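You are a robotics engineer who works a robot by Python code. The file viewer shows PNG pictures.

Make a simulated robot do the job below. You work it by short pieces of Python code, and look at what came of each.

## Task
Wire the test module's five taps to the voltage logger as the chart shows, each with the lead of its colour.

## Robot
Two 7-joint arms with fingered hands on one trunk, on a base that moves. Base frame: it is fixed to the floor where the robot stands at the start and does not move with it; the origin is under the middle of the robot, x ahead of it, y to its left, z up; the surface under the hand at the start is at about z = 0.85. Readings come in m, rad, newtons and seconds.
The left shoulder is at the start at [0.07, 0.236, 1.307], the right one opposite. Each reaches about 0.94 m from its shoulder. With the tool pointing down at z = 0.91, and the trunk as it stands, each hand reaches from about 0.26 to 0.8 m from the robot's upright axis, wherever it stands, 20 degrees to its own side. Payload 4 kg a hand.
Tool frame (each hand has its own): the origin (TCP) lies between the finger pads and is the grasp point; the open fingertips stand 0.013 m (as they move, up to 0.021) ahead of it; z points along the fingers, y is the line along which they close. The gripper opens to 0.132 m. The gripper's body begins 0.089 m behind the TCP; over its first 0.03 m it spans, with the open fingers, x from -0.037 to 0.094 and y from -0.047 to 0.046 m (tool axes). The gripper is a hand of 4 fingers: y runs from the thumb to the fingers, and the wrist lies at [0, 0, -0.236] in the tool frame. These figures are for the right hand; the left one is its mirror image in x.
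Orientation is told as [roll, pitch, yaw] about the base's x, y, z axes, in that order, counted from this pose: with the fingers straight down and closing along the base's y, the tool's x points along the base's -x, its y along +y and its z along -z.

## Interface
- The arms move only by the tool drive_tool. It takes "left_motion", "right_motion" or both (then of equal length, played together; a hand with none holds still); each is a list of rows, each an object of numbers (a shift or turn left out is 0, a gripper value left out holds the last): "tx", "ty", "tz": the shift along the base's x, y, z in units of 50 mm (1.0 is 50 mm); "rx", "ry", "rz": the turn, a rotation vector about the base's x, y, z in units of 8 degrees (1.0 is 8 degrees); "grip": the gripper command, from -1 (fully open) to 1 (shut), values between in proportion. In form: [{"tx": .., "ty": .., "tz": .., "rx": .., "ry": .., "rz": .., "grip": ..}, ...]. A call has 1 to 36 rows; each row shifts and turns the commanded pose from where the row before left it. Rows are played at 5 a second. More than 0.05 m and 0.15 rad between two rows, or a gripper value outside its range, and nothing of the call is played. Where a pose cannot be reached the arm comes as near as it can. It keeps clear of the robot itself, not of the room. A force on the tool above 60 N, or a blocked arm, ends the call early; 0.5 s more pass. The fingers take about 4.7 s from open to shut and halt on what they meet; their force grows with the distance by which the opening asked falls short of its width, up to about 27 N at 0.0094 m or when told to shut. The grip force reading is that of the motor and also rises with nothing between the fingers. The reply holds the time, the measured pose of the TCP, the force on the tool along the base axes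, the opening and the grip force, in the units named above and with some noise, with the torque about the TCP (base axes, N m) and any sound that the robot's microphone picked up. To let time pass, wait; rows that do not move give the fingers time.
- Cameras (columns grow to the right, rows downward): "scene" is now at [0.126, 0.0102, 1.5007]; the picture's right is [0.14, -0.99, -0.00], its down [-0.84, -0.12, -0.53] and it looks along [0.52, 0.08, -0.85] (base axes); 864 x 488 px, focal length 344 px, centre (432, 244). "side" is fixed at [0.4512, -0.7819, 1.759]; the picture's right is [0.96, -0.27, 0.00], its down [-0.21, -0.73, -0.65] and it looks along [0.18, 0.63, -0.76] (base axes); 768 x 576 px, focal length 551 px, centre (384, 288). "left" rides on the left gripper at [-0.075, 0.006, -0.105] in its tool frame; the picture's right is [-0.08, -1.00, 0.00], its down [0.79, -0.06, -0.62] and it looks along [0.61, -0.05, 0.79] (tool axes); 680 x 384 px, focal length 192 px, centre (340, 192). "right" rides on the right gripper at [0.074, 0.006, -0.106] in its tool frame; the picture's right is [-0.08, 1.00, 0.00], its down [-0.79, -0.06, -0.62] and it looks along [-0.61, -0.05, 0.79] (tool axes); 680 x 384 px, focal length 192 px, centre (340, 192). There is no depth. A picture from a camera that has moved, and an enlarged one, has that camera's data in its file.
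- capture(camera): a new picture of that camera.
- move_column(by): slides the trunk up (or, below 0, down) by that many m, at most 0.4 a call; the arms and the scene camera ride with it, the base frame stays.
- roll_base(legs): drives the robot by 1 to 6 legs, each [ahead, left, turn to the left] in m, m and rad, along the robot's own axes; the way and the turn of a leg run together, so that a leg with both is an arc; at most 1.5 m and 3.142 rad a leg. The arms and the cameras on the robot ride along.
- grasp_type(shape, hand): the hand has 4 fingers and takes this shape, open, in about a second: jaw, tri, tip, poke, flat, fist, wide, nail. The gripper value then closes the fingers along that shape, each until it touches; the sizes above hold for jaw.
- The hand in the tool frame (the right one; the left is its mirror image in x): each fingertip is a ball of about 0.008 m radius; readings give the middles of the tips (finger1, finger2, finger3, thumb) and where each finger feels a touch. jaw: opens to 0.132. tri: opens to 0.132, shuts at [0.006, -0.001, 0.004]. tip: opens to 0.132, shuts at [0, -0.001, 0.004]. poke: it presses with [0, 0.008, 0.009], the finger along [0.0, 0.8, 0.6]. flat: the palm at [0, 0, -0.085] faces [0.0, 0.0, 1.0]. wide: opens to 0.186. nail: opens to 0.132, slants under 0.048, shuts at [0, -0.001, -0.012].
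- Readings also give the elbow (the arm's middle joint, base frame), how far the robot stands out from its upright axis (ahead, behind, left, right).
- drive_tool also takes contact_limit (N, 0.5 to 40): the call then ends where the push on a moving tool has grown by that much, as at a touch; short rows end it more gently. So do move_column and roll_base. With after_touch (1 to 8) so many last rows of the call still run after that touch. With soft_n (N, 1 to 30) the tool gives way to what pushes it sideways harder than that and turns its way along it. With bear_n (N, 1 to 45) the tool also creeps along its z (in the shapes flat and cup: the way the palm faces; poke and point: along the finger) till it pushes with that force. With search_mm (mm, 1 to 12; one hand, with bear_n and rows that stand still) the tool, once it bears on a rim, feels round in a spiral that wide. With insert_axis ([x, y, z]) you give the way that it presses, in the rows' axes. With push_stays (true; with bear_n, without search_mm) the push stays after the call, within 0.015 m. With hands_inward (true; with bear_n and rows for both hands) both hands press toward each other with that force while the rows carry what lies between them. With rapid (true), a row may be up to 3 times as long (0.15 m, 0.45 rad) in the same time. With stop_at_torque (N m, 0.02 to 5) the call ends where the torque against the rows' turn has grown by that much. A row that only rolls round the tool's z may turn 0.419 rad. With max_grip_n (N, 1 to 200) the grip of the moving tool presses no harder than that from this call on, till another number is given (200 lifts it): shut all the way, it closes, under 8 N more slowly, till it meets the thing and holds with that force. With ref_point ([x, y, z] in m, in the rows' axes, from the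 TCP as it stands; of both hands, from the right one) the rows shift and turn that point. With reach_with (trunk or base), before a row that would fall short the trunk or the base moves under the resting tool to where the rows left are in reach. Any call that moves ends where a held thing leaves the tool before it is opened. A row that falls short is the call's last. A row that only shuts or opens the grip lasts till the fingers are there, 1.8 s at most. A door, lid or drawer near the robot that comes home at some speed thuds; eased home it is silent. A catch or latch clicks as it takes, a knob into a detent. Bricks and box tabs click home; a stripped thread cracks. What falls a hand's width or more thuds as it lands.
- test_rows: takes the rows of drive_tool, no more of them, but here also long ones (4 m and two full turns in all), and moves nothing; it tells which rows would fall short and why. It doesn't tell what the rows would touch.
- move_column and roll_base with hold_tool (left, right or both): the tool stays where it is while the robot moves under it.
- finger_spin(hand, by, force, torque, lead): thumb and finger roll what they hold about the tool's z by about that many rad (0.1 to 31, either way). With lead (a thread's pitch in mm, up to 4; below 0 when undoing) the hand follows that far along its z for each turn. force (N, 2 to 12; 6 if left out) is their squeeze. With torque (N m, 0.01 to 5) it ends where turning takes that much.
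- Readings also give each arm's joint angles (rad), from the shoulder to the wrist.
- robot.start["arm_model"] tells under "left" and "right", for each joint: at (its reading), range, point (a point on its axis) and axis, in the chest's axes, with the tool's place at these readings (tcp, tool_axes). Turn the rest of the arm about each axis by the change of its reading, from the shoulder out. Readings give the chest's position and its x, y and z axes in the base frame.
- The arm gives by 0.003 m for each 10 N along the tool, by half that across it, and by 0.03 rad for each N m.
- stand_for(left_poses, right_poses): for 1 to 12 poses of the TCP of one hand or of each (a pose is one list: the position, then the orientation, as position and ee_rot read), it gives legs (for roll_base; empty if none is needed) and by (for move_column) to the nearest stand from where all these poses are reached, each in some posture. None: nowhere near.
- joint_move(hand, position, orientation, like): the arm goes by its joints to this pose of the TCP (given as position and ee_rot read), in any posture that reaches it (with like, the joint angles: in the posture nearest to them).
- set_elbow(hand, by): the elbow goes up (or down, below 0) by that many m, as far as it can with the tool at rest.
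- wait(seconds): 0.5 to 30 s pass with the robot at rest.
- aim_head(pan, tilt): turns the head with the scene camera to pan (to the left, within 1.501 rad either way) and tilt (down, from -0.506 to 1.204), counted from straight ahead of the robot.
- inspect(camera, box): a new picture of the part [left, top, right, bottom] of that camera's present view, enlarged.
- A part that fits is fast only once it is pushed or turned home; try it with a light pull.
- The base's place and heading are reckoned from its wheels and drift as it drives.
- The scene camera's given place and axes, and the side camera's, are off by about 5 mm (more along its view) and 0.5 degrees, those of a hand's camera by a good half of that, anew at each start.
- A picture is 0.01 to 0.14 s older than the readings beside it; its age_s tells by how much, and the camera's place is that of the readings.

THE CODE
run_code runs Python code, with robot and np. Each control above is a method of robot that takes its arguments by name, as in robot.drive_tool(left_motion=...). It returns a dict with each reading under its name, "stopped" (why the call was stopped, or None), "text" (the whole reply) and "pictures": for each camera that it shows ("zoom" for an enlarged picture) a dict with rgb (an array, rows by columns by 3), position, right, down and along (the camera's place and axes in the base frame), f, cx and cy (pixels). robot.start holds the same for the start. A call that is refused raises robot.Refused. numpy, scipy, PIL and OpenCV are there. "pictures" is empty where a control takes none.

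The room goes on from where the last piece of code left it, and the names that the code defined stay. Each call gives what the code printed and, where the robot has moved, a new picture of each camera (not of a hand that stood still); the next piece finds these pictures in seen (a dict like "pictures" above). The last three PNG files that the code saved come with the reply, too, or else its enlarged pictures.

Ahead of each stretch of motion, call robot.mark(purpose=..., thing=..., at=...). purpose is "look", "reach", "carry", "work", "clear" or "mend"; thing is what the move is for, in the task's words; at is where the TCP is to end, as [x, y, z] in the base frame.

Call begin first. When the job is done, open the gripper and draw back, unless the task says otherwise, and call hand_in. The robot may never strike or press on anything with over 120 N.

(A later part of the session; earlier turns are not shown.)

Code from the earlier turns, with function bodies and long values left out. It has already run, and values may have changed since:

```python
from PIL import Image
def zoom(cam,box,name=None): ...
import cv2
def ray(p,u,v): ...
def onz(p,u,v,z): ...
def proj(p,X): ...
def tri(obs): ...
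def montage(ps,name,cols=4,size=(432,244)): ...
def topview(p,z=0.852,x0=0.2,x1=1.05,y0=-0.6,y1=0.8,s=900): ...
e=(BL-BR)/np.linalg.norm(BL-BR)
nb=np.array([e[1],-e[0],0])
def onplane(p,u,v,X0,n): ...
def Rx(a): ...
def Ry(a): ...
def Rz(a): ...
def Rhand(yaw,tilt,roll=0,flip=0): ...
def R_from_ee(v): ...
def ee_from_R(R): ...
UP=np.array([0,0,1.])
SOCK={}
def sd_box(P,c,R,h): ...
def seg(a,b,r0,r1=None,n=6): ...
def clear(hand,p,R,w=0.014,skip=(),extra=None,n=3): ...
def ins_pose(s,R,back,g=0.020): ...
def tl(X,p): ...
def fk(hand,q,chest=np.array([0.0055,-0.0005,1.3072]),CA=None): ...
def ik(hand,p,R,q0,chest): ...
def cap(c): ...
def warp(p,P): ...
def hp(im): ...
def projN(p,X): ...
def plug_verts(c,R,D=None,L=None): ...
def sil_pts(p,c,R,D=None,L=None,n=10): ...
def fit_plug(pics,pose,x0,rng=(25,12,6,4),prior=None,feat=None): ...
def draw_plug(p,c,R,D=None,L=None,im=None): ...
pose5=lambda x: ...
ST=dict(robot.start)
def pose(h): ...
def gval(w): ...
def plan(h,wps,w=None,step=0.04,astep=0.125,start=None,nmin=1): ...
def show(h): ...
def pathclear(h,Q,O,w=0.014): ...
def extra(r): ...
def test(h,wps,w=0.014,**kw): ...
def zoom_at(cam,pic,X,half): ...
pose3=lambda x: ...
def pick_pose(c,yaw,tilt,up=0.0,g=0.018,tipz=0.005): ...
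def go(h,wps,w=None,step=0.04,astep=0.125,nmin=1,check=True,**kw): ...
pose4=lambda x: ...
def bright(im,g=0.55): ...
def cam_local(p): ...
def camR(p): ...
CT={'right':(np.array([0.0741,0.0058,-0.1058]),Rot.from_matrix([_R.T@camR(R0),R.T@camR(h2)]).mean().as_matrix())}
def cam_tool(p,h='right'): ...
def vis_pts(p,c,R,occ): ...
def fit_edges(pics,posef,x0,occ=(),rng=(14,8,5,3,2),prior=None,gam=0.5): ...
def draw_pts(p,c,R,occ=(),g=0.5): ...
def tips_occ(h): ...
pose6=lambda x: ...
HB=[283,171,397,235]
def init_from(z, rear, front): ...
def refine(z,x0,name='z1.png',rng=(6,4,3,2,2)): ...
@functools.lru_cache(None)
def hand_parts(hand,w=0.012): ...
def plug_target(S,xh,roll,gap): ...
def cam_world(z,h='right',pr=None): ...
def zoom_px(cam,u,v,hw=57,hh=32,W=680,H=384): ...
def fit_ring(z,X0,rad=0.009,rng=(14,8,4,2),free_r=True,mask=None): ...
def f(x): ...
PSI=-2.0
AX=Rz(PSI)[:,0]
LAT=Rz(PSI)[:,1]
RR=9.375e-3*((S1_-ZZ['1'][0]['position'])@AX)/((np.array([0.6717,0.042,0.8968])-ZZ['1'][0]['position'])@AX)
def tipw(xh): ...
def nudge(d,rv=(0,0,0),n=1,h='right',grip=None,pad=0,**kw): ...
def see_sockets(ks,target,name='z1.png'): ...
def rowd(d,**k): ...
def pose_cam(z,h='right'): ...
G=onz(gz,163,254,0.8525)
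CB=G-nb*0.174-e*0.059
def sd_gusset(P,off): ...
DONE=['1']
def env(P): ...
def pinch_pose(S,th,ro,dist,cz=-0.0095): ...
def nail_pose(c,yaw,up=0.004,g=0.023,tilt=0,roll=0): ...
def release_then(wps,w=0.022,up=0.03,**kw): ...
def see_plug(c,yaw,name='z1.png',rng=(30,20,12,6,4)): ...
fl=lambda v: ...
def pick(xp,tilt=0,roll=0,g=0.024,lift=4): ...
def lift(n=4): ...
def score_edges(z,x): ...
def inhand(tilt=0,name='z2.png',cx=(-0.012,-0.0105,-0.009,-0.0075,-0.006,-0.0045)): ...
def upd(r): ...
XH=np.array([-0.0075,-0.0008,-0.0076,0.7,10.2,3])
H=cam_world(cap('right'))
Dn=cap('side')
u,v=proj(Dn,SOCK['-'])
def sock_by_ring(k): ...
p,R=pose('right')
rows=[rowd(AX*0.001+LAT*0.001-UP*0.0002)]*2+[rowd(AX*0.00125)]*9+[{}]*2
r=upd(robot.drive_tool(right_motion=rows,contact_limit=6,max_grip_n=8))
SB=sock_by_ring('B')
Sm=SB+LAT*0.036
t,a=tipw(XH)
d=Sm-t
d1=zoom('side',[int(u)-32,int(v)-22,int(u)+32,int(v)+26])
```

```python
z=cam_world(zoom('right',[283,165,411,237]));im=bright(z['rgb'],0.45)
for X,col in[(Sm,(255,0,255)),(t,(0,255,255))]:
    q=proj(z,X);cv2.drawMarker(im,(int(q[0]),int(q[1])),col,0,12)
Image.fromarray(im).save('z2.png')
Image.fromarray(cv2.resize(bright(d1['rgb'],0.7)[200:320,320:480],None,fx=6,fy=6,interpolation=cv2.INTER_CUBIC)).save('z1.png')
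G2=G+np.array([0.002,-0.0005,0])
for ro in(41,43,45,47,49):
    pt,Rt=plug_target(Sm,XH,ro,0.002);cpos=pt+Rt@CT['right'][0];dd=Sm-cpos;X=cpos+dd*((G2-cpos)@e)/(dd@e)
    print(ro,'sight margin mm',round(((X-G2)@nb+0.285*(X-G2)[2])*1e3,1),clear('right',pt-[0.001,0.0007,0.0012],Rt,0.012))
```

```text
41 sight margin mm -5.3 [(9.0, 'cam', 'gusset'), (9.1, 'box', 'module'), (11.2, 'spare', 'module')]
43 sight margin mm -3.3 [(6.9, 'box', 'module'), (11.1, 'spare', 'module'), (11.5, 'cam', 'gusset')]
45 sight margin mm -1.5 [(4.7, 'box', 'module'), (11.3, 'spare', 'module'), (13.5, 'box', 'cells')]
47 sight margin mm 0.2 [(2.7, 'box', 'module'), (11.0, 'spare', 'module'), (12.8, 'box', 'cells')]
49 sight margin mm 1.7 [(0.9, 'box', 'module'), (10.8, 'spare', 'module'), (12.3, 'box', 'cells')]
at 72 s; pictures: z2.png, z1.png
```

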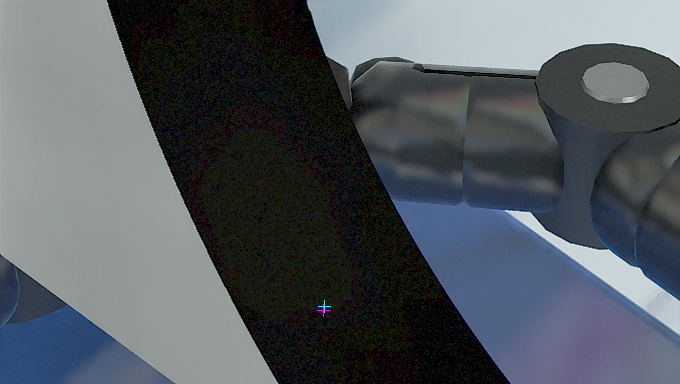

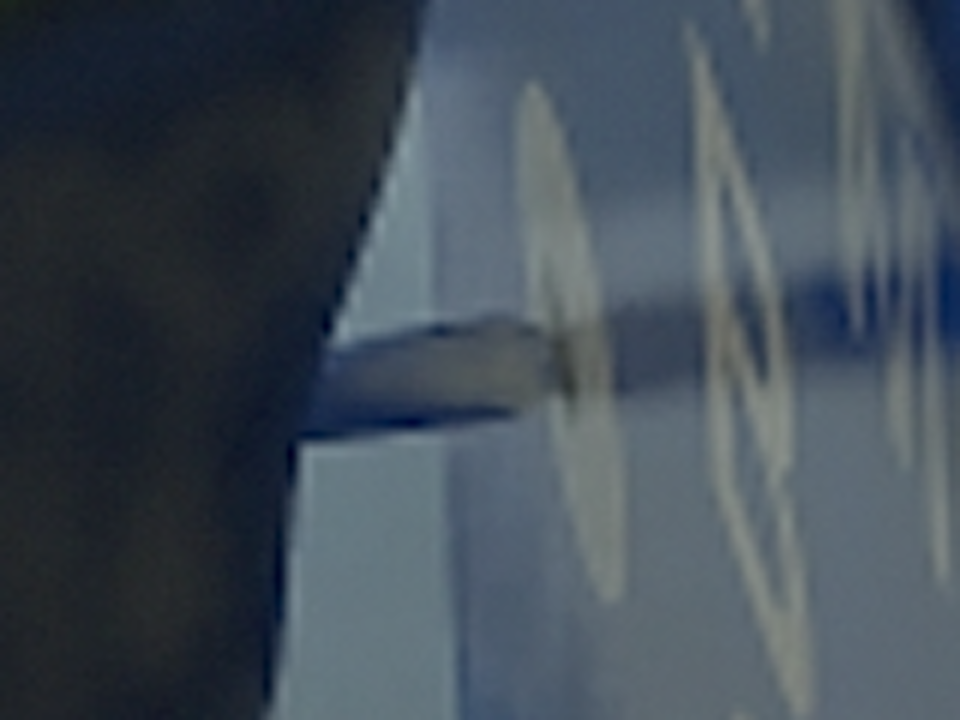

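```python
rows=[rowd(-AX*0.0022)]+[rowd(-LAT*0.0006+UP*0.0008)]*2+[rowd(AX*0.00125)]*8+[{}]*2
r=upd(robot.drive_tool(right_motion=rows,contact_limit=6));show('right');extra(r);print(r['right_torque'],r['right_fingertips'])
SB=sock_by_ring('B');Sm=SB+LAT*0.036;t,a=tipw(XH);d=Sm-t
print(SB-SOCK['B'],'gap %.1f left %.2f up %.2f'%(d@AX*1e3,d@LAT*1e3,d[2]*1e3),a)
d1=zoom('side',[int(u)-32,int(v)-22,int(u)+32,int(v)+26]);Image.fromarray(bright(d1['rgb'],0.6)).save('z3.png')
z=cam_world(zoom('right',HB));Image.fromarray(bright(z['rgb'],0.45)).save('z2.png')
```

```text
right pos [0.6527, 0.329, 0.8961] rot [0.7192, -0.1198, -0.1549] F [-2.8, 0.4, 0.2] w 0.0073 fF 8.1 q [1.335, 0.08, -1.772, 1.03, -0.567, 0.138, 1.093] stopped None t 75.3
  * left_mean force [0.05, 0.02, 0.02]
  * right_mean force [-3.12, -0.81, -0.05]
  * right_touch [None, [-0.0005, 0.0037, -0.0107], None, [0.0005, -0.0085, -0.0099]]
  * right joints allow a turn about the tool's z of [3.142, -4.712]
[0.0, 0.01, -0.05] [[0.0226, 0.0779, 0.0029], [0.0, 0.0104, -0.0116], [-0.0231, 0.0779, 0.0035], [-0.0001, -0.0146, -0.0121]]
[0.002  0.0012 0.001 ] gap -8.2 left 0.16 up -1.36 [ 0.9996 -0.0289 -0.0068]
at 75 s; pictures: scene, right, side, z3.png, z2.png
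```

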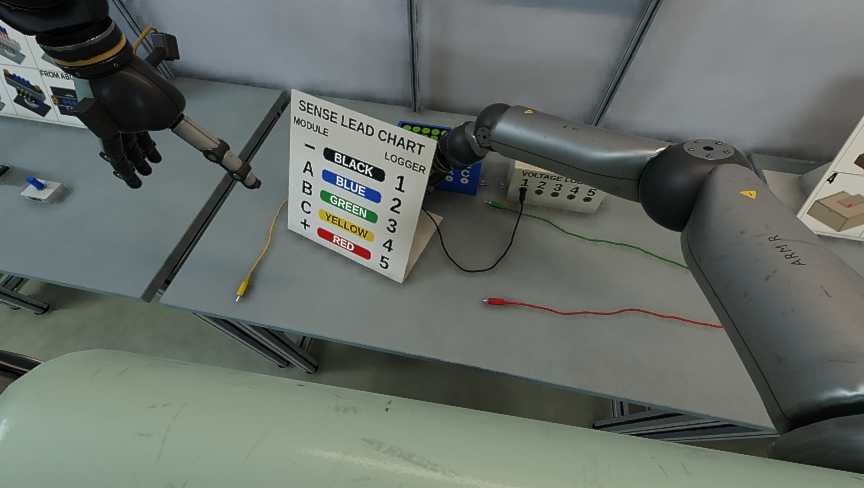

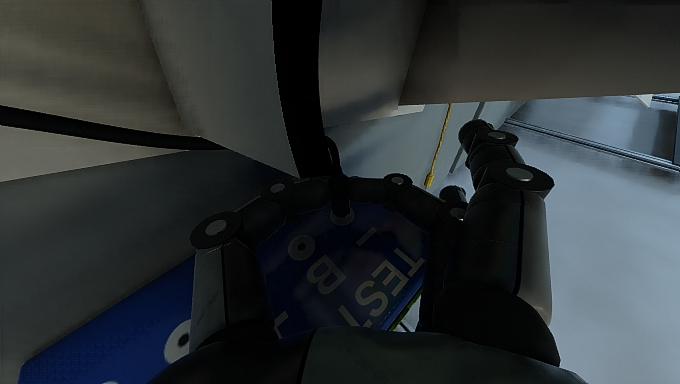

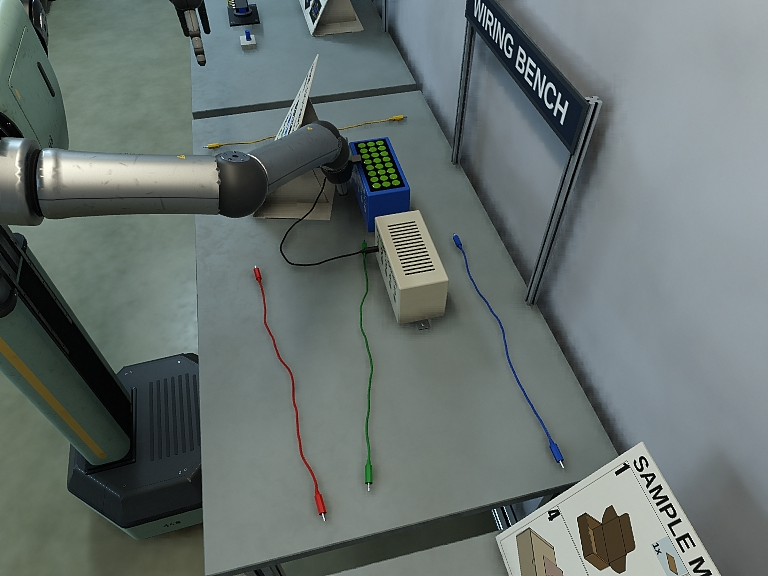

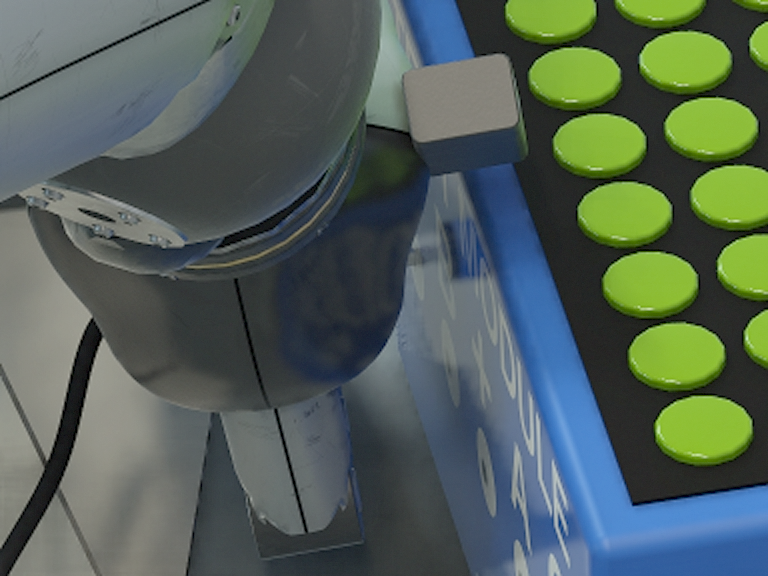

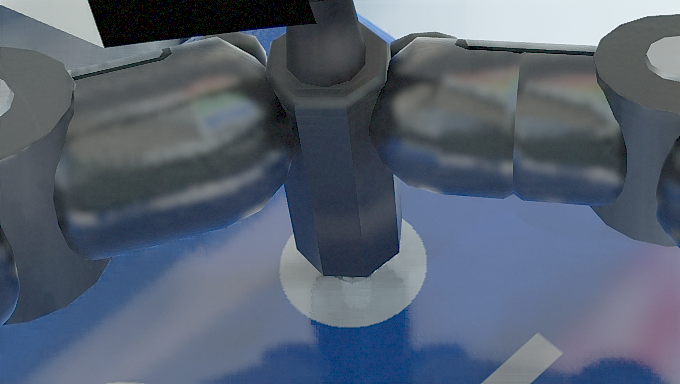

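```python
z=cam_tool(zoom('right',HB));XH=refine(z,np.array([-0.0065,-0.0012,-0.0072,-0.5,10.5,3]),'z2.png',rng=(12,8,5,3,2))
S,d=see_sockets('-B','-')
PINCH=np.array([0,-0.002,-0.0108])
def regrip(S,depth,w=0.014):
    p,R=pose('right');tgt=S-AX*(0.044-depth+0.0062)-R@PINCH;dv=tgt-p;print('regrip move',(np.array([dv@AX,dv@LAT,dv[2]])*1e3).round(1))
    dv=dv+AX*min(0,ST['right_contact_force'][0])/1700
    rows=[{'grip':gval(w)}]+[rowd(dv/3)]*3+[{'grip':1.0},{},{}]
    r=upd(robot.drive_tool(right_motion=rows,max_grip_n=8));show('right');extra(r);print(r['right_fingertips']);return r
r=regrip(S,-d@AX)
z=cam_tool(zoom('right',[283,172,397,236]));Image.fromarray(bright(z['rgb'],0.5)).save('z2.png')
d1=zoom('side',[int(u)-32,int(v)-22,int(u)+32,int(v)+26]);Image.fromarray(bright(d1['rgb'],0.6)).save('z3.png')
def pinch_off(S):
    p,R=pose('right');T=[x for x in ST.get('right_touch') or [] if x is not None];m=np.mean(T,0) if len(T)==2 else PINCH
    d=S-(p+R@(0.5*PINCH+0.5*np.r_[0,m[1:]]));print('socket-pinch: dist %.1f left %.2f up %.2f'%(d@AX*1e3,d@LAT*1e3,d[2]*1e3));return d
Sm=sock_by_ring('B')+LAT*0.036;d=pinch_off(Sm)
```

```text
inhand c mm [-6.7 -1.4 -7.3] yaw,pitch,roll [ 0.4 12.6  6.3] res 0.35 93 tip [-35.   -1.2  -1. ]
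   - by ring size [2.4 1.3 0.8] on plane [0.  0.4 2.1] 0.21
   B by ring size [2.1 1.2 1. ] on plane [0.  1.  2.2] 0.23
shift [2.  1.2 1. ] res 0.1 | socket-tip: gap -7.4 left -0.37 up 0.32 | plug yaw 1.7 pitch-up -2.4
regrip move [-14.    2.4  -2.3]
right pos [0.6373, 0.3319, 0.8945] rot [0.7184, -0.1212, -0.1545] F [0.2, 0.1, 0.6] w 0.0021 fF 7.7 q [1.326, 0.105, -1.763, 1.103, -0.565, 0.084, 1.107] stopped None t 79.0
  * left_mean force [-0.29, -0.36, 0.25]
  * right_mean force [-0.29, -0.18, 0.14]
  * right_touch [None, [-0.0008, 0.0017, -0.0123], None, [-0.0008, -0.0035, -0.0118]]
  * right joints allow a turn about the tool's z of [3.142, -4.712]
[[0.0224, 0.0861, -0.0002], [0.0003, 0.0078, -0.0108], [-0.0225, 0.0865, -0.0001], [-0.0002, -0.0107, -0.0137]]
socket-pinch: dist 43.2 left 0.47 up -1.05
at 79 s; pictures: scene, right, side, z1.png, z2.png, z3.png
```

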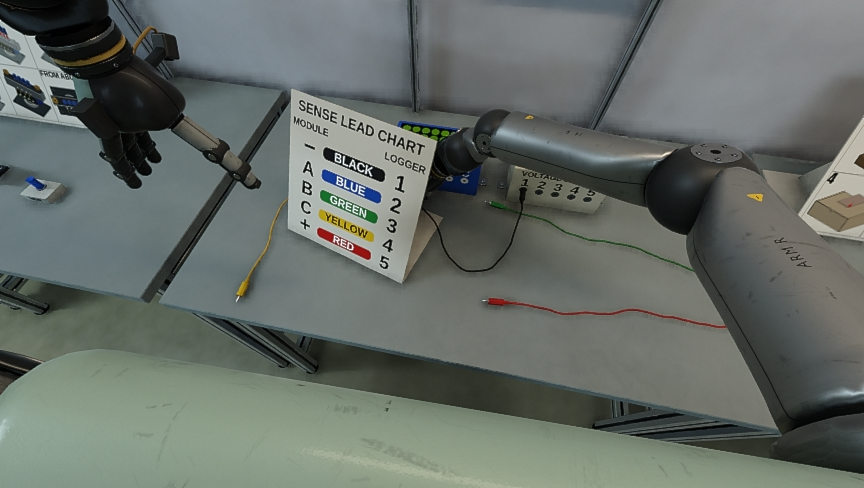

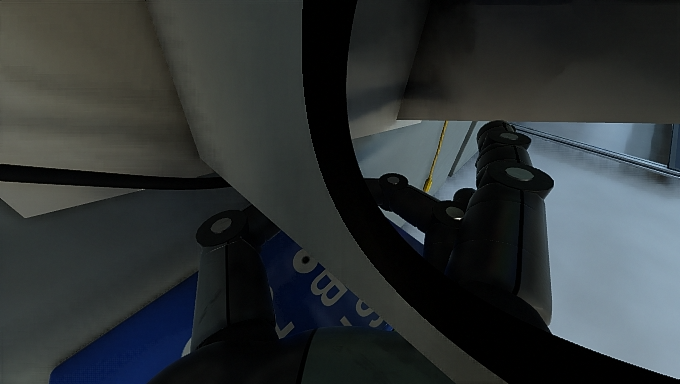

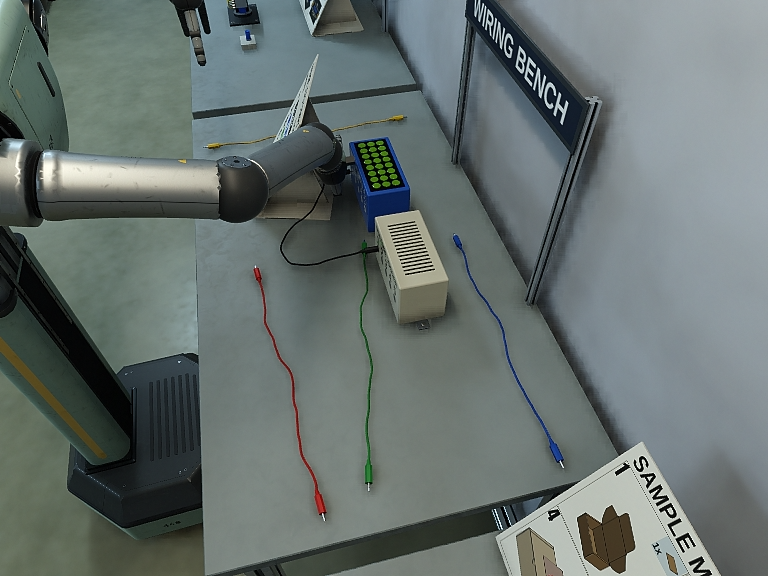

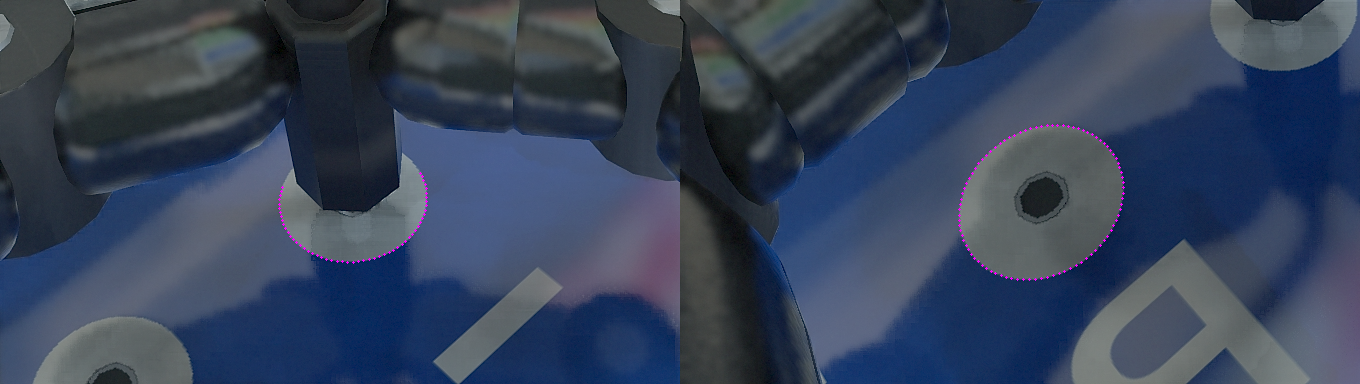

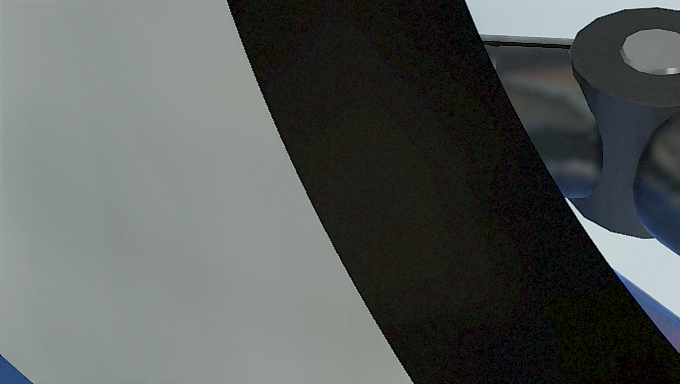

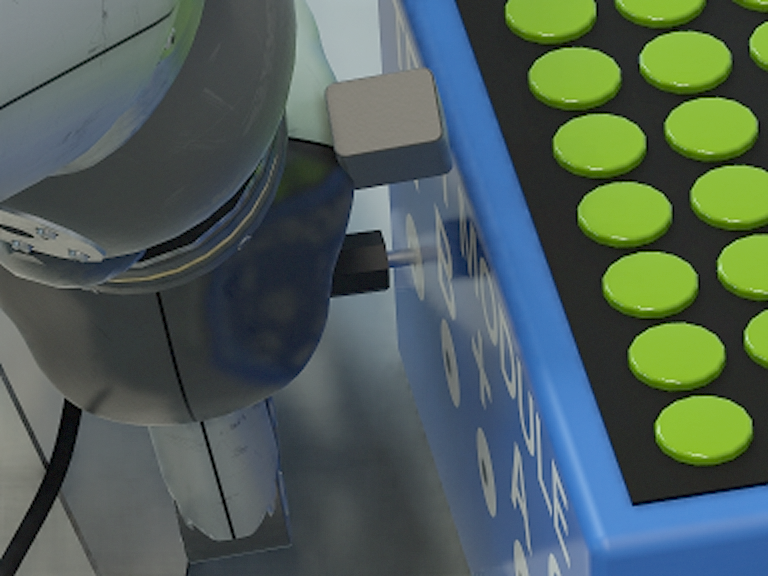

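```python
def push_home(d,n=12):
    c=(d-AX*(d@AX))*0.7
    rows=[rowd(AX*0.00125+c)]+[rowd(AX*0.00125)]*(n-1)+[{}]*2
    r=upd(robot.drive_tool(right_motion=rows,contact_limit=15));show('right');extra(r);print(r['right_torque']);return r
r=push_home(d)
d1=zoom('side',[int(u)-32,int(v)-22,int(u)+32,int(v)+26]);Image.fromarray(bright(d1['rgb'],0.6)).save('z3.png')
z=cam_tool(zoom('right',[283,172,397,236]));Image.fromarray(bright(z['rgb'],0.5)).save('z2.png')
```

```text
right pos [0.6459, 0.3325, 0.8932] rot [0.7193, -0.1186, -0.151] F [-10.9, -1.9, 1.4] w 0.0026 fF 7.6 q [1.325, 0.077, -1.765, 1.035, -0.571, 0.124, 1.087] stopped None t 81.9
  * left_mean force [0.02, -0.32, 0.38]
  * right_mean force [-10.49, -0.98, 0.24]
  * right_touch [None, [-0.0008, 0.0018, -0.0117], None, [-0.0022, -0.0049, -0.0119]]
  * right joints allow a turn about the tool's z of [3.142, -4.712]
  * heard snap
[0.0, -0.11, -0.1]
at 82 s; pictures: scene, right, side, z3.png, z2.png
```

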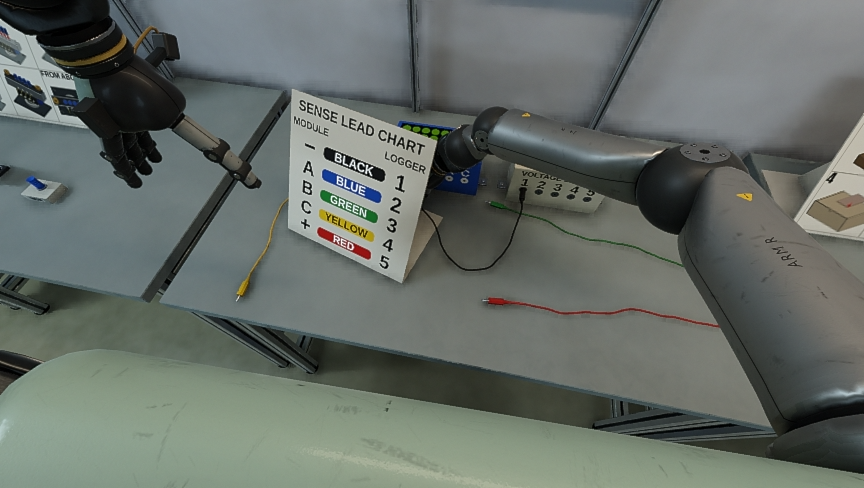

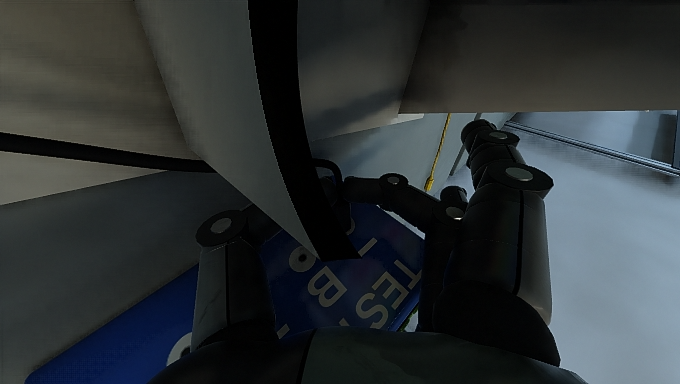

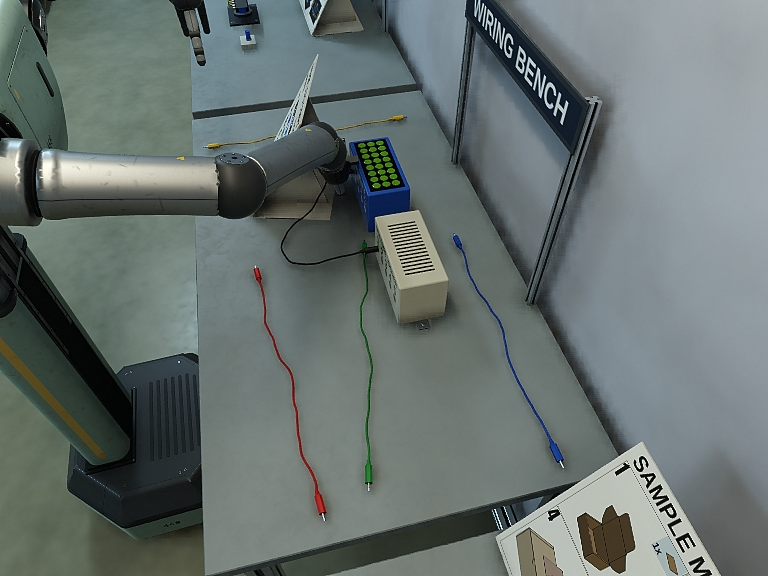

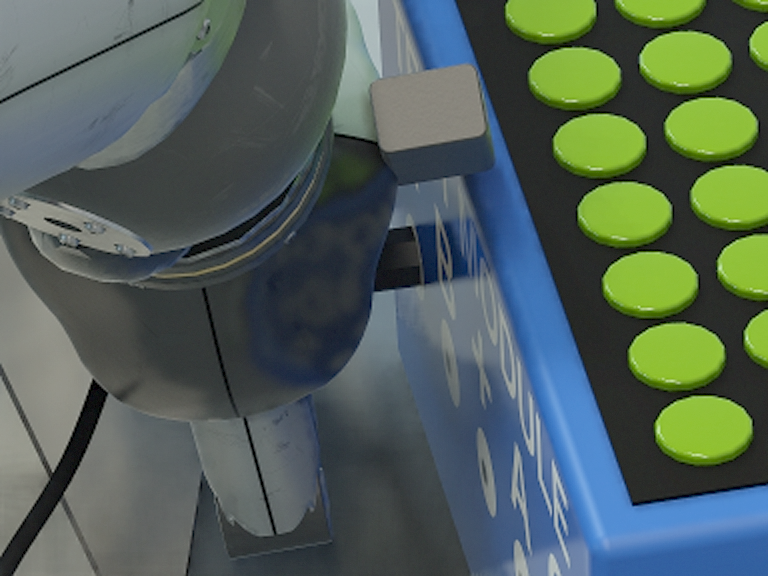

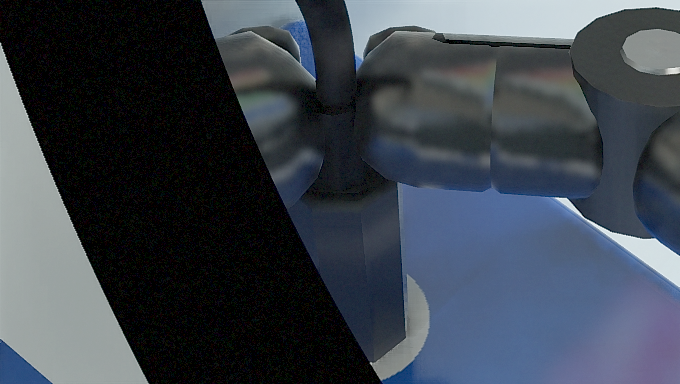

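```python
def pull_test():
    F=-np.array(ST['right_mean force'])@AX;dist=(F+2.8)/1650
    r=upd(robot.drive_tool(right_motion=[rowd(-AX*dist/4)]*4+[{}]*3));show('right');extra(r);return r
r=pull_test()
d1=zoom('side',[int(u)-32,int(v)-22,int(u)+32,int(v)+26]);Image.fromarray(bright(d1['rgb'],0.6)).save('z3.png')
for k in '-B+AC': SOCK[k]=SOCK[k]+[0.0017,0.0009,0.001]
for k in '12345': SOCK[k]=SOCK[k]+[0.0,0.0006,0.0008]
CB=CB+[0.002,-0.0007,0]
cP=np.array([0.5225,-0.420]);pp,Rp=nail_pose(cP,-104.2,up=0.035,tilt=4)
p,R=pose('right');zr=Rz(PSI)@Rx(41)@UP
wpo=[(p+zr*0.028-AX*0.004,R),(p+zr*0.03-AX*0.006-LAT*0.07+UP*0.015,R),([0.58,0.08,0.99],Rhand(-15,8,25)),([0.53,-0.3,0.95],Rhand(-90,4,0)),(pp,Rp)]
rows,Q,O=plan('right',wpo,step=0.04);print([clear('right',q,o,0.02)[0] for q,o in zip(Q,O)])
test('right',wpo,0.02)
```

```text
right pos [0.6438, 0.3324, 0.8946] rot [0.7212, -0.1208, -0.157] F [2.4, -0.7, -0.9] w 0.0018 fF 8.2 q [1.323, 0.091, -1.759, 1.065, -0.569, 0.103, 1.094] stopped None t 83.4
  * left_mean force [0.17, -0.23, 0.17]
  * right_mean force [1.02, -0.11, -0.28]
  * right_touch [None, [-0.0011, 0.0018, -0.0124], None, [-0.0017, -0.0038, -0.0119]]
  * right joints allow a turn about the tool's z of [3.142, -4.712]
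[(4.2, 'cam', 'gusset'), (7.0, 'cam', 'board'), (4.5, 'cam', 'board'), (24.7, 'spare', 'module'), (32.1, 'spare', 'module'), (39.8, 'spare', 'gusset'), (49.0, 'spare', 'board'), (48.4, 'spare', 'board'), (62.0, 'spare', 'board'), (78.8, 'spare', 'module'), (67.4, 'spare', 'logger'), (61.1, 'spare', 'logger'), (54.8, 'spare', 'logger'), (48.3, 'spare', 'logger'), (41.8, 'spare', 'logger'), (35.6, 'spare', 'logger'), (43.4, 'spare', 'logger'), (45.5, 'spare', 'logger'), (74.6, 'spare', 'logger'), (97.7, 'spare', 'table'), (87.7, 'spare', 'table'), (70.8, 'spare', 'table'), (47.8, 'spare', 'table'), (31.4, 'spare', 'table'), (23.3, 'spare', 'table')]
24 ((4.2, 'cam', 'gusset'), 0) every row is in reach
right fingertips at the last pose, as now bent (base frame): [[0.607, -0.412, 0.875], [0.533, -0.416, 0.89], [0.595, -0.456, 0.877], [0.515, -0.411, 0.892]]
at 83 s; pictures: scene, side, z3.png
```

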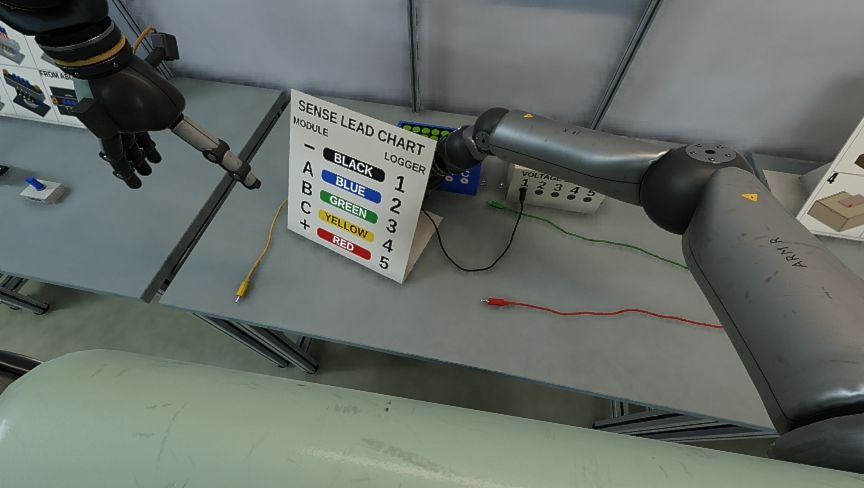

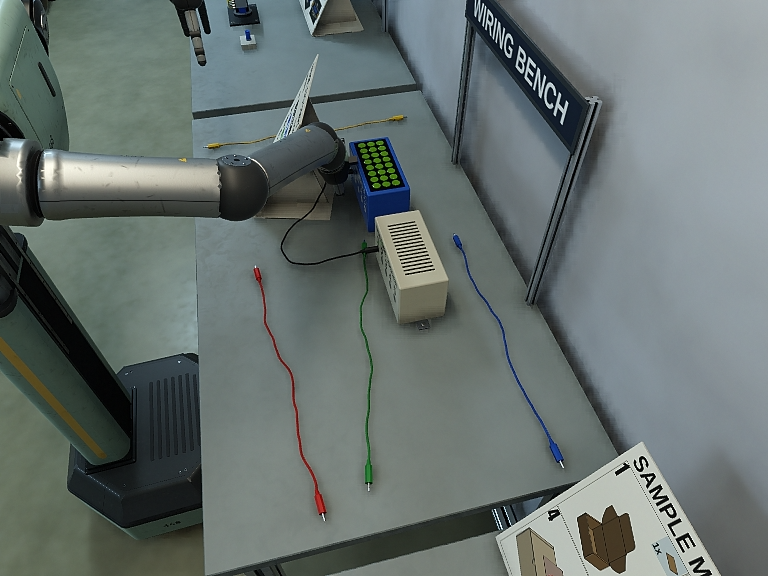

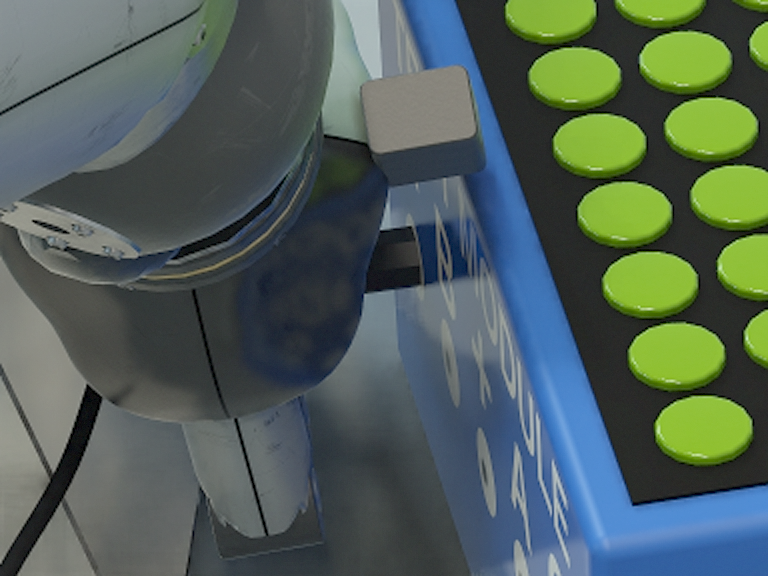

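```python
pp,Rp=nail_pose(cP,-104.2,up=0.035,tilt=3,roll=1)
wpo=[(p+zr*0.018-AX*0.001-LAT*0.002,R),(p+zr*0.02-AX*0.004-LAT*0.07+UP*0.006,R),([0.58,0.08,0.98],Rhand(-15,8,25)),([0.53,-0.3,0.95],Rhand(-90,4,0)),(pp,Rp)]
rows,Q,O=plan('right',wpo,step=0.04);print([clear('right',q,o,0.02)[0] for q,o in zip(Q,O)][:7],Q[:5])
robot.mark(purpose='clear',thing='black plug in module tap -',at=fl(wpo[1][0]))
r=upd(robot.drive_tool(right_motion=[{'grip':gval(0.021)}]));show('right')
robot.mark(purpose='reach',thing='green lead, first plug',at=fl(nail_pose(cP,-104,up=0)[0]))
r=upd(robot.drive_tool(right_motion=rows));show('right');extra(r);print(r['right_fingertips'])
DONE.append('-')
xp=see_plug(cP,-104.2)
d1=zoom('side',[270,130,410,235]);Image.fromarray(bright(d1['rgb'],0.6)).save('z3.png')
```

```text
[(4.2, 'cam', 'gusset'), (9.4, 'cam', 'board'), (10.8, 'spare', 'module'), (13.4, 'spare', 'module'), (19.5, 'spare', 'module'), (33.3, 'spare', 'module'), (50.1, 'spare', 'module')] [[0.6438 0.3324 0.8946]
 [0.6426 0.3219 0.9066]
 [0.6405 0.2942 0.9119]
 [0.6375 0.2546 0.915 ]
 [0.6307 0.219  0.9242]]
right pos [0.6434, 0.3325, 0.8926] rot [0.7195, -0.1209, -0.1533] F [0.4, 0.0, 0.7] w 0.0209 fF 0.1 q [1.323, 0.091, -1.759, 1.066, -0.571, 0.103, 1.094] stopped None t 84.5
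right pos [0.5262, -0.415, 0.8803] rot [0.0188, -0.0514, -1.8149] F [-0.8, 0.2, 0.8] w 0.0207 fF 0.1 q [1.587, 1.1, -2.012, 1.194, -1.169, 0.106, 1.95] stopped None t 90.4
  * right joints allow a turn about the tool's z of [1.047, -5.061]
[[0.0225, 0.1023, -0.0127], [-0.0003, 0.0189, -0.0111], [-0.0235, 0.1032, -0.0117], [0.0002, -0.0194, -0.0136]]
plug [   0.5252   -0.4226 -103.6622] 0.51 free z [   0.5253   -0.422     0.856  -103.6777] 0.5
at 90 s; pictures: scene, right, side, z1.png, z3.png
```

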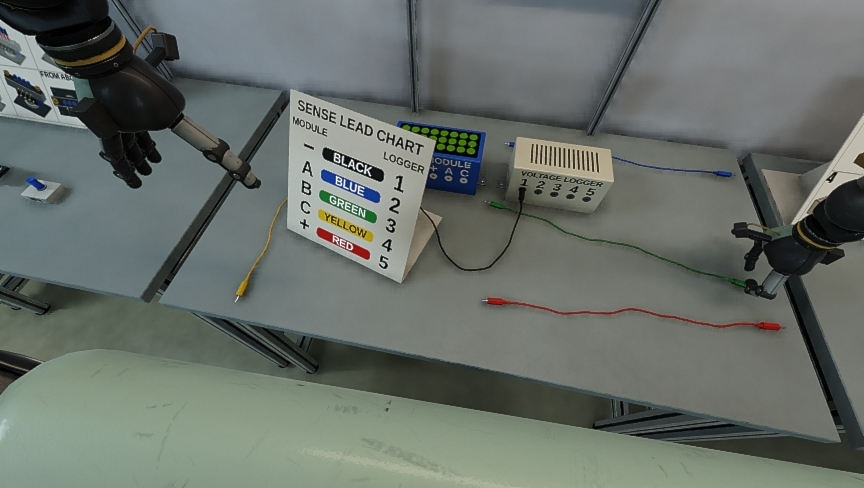

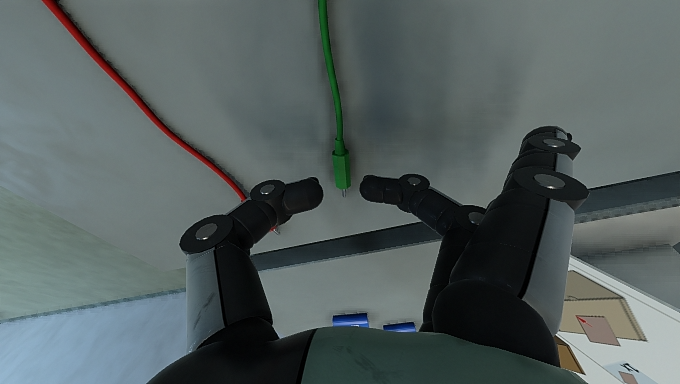

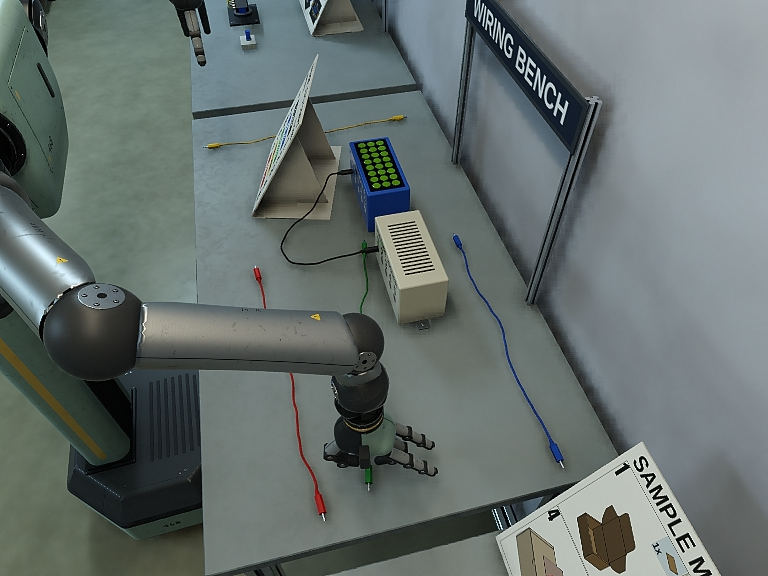

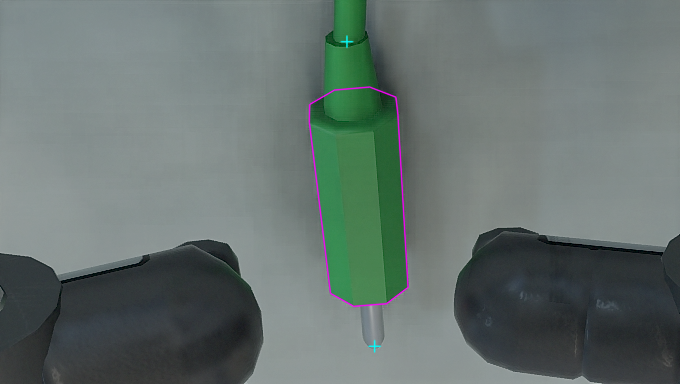

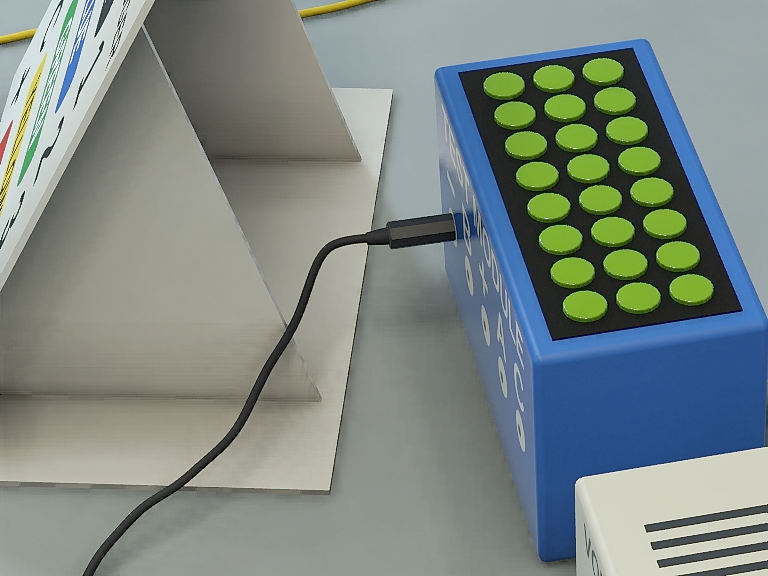

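```python
r=pick(xp,tilt=3,roll=1,g=0.025)
robot.mark(purpose='carry',thing='green lead to module tap B',at=[0.636,0.292,0.893])
r=lift()
XH=inhand(3)
for top in [([0.38,-0.50,1.17],Rhand(-95,25,0)),([0.40,-0.46,1.22],Rhand(-85,35,0)),([0.40,-0.42,1.26],Rhand(-80,45,0))]:
    test('right',[top])
```

```text
* right joints allow a turn about the tool's z of [1.222, -5.061]
right pos [0.5285, -0.4131, 0.8493] rot [0.018, -0.0504, -1.8145] F [-0.7, 0.1, 0.8] w 0.0207 fF 0.0 q [1.506, 1.061, -2.009, 1.14, -1.103, 0.117, 1.948] stopped None t 91.7
  err mm [-0.3  0.8  0.2] deg [ 0.1  -0.06 -0.25]
right pos [0.5275, -0.4126, 0.848] rot [0.0174, -0.0512, -1.8124] F [-0.4, -2.4, 5.6] w 0.0215 fF 0.0 q [1.499, 1.058, -2.009, 1.131, -1.098, 0.12, 1.944] stopped None t 93.1
[None, [0.0047, 0.0138, -0.0027], None, [0.0019, -0.0179, -0.0042]]
right pos [0.5311, -0.4136, 0.8485] rot [0.0352, -0.0479, -1.8151] F [2.6, -1.3, 5.2] w 0.008 fF 5.1 q [1.501, 1.068, -2.004, 1.147, -1.084, 0.108, 1.95] stopped None t 95.0
[[0.0228, 0.0951, -0.0001], [0.0003, 0.0057, -0.0116], [-0.0229, 0.093, 0.0021], [0.0003, -0.0076, -0.0104]] [[0.0232, 0.0955, -0.0056], [0.0001, 0.0107, -0.0112], [-0.023, 0.0935, -0.0043], [0.0, -0.0152, -0.0128]]
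right pos [0.5297, -0.4138, 0.8796] rot [0.0192, -0.0545, -1.8133] F [-0.7, 0.1, -1.1] w 0.0078 fF 5.3 q [1.566, 1.089, -1.984, 1.176, -1.18, 0.098, 1.941] stopped None t 96.3
[None, [0.0006, 0.0056, -0.0108], None, [0.001, -0.007, -0.0115]] [[0.023, 0.0877, -0.0007], [0.0001, 0.0107, -0.0112], [-0.023, 0.0844, 0.0009], [0.0, -0.0152, -0.0128]]
[np.float64(1.398), np.float64(1.398), np.float64(1.398), np.float64(0.835), np.float64(0.833), np.float64(0.819)]
inhand c mm [-8.6 -1.5 -8.6] yaw,pitch,roll [-0.1  3.7 -1.2] res 0.24 99 tip [-37.5  -1.5  -6.7]
11 ((23.9, 'spare', 'table'), 0) right hand would fall short: row 6, 7, 8, 9, 10, 11 (row 6: joint 3, 5 at its end (1 is at the shoulder); short by 0.01 m and 0.017 rad; another posture of the arm reaches the last pose; with reach_with the robot looks for a place from which the rows are in reach)
right fingertips at the last pose, as now bent (base frame): [[0.468, -0.487, 1.159], [0.39, -0.497, 1.178], [0.46, -0.529, 1.177], [0.
12 ((23.9, 'spare', 'table'), 0) right hand would fall short: row 6, 7, 8, 9, 10, 11, 12 (row 6: joint 3, 5 at its end (1 is at the shoulder); short by 0.004 m and 0.0 rad; another posture of the arm reaches the last pose; with reach_with the robot looks for a place from which the rows are in reach)
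right fingertips at the last pose, as now bent (base frame): [[0.485, -0.433, 1.206], [0.409, -0.453, 1.227], [0.484, -0.472, 1.23],
13 ((23.9, 'spare', 'table'), 0) right hand would fall short: row 6, 7, 8, 9, 10, 11, 12, 13 (row 6: joint 3, 5 at its end (1 is at the shoulder); short by 0.003 m and 0.0 rad; another posture of the arm reaches the last pose; with reach_with the robot looks for a place from which the rows are in reach)
right fingertips at the last pose, as now bent (base frame): [[0.482, -0.389, 1.243], [0.408, -0.411, 1.266], [0.484, -0.423, 1.
at 96 s; pictures: scene, right, side, z2.png
```

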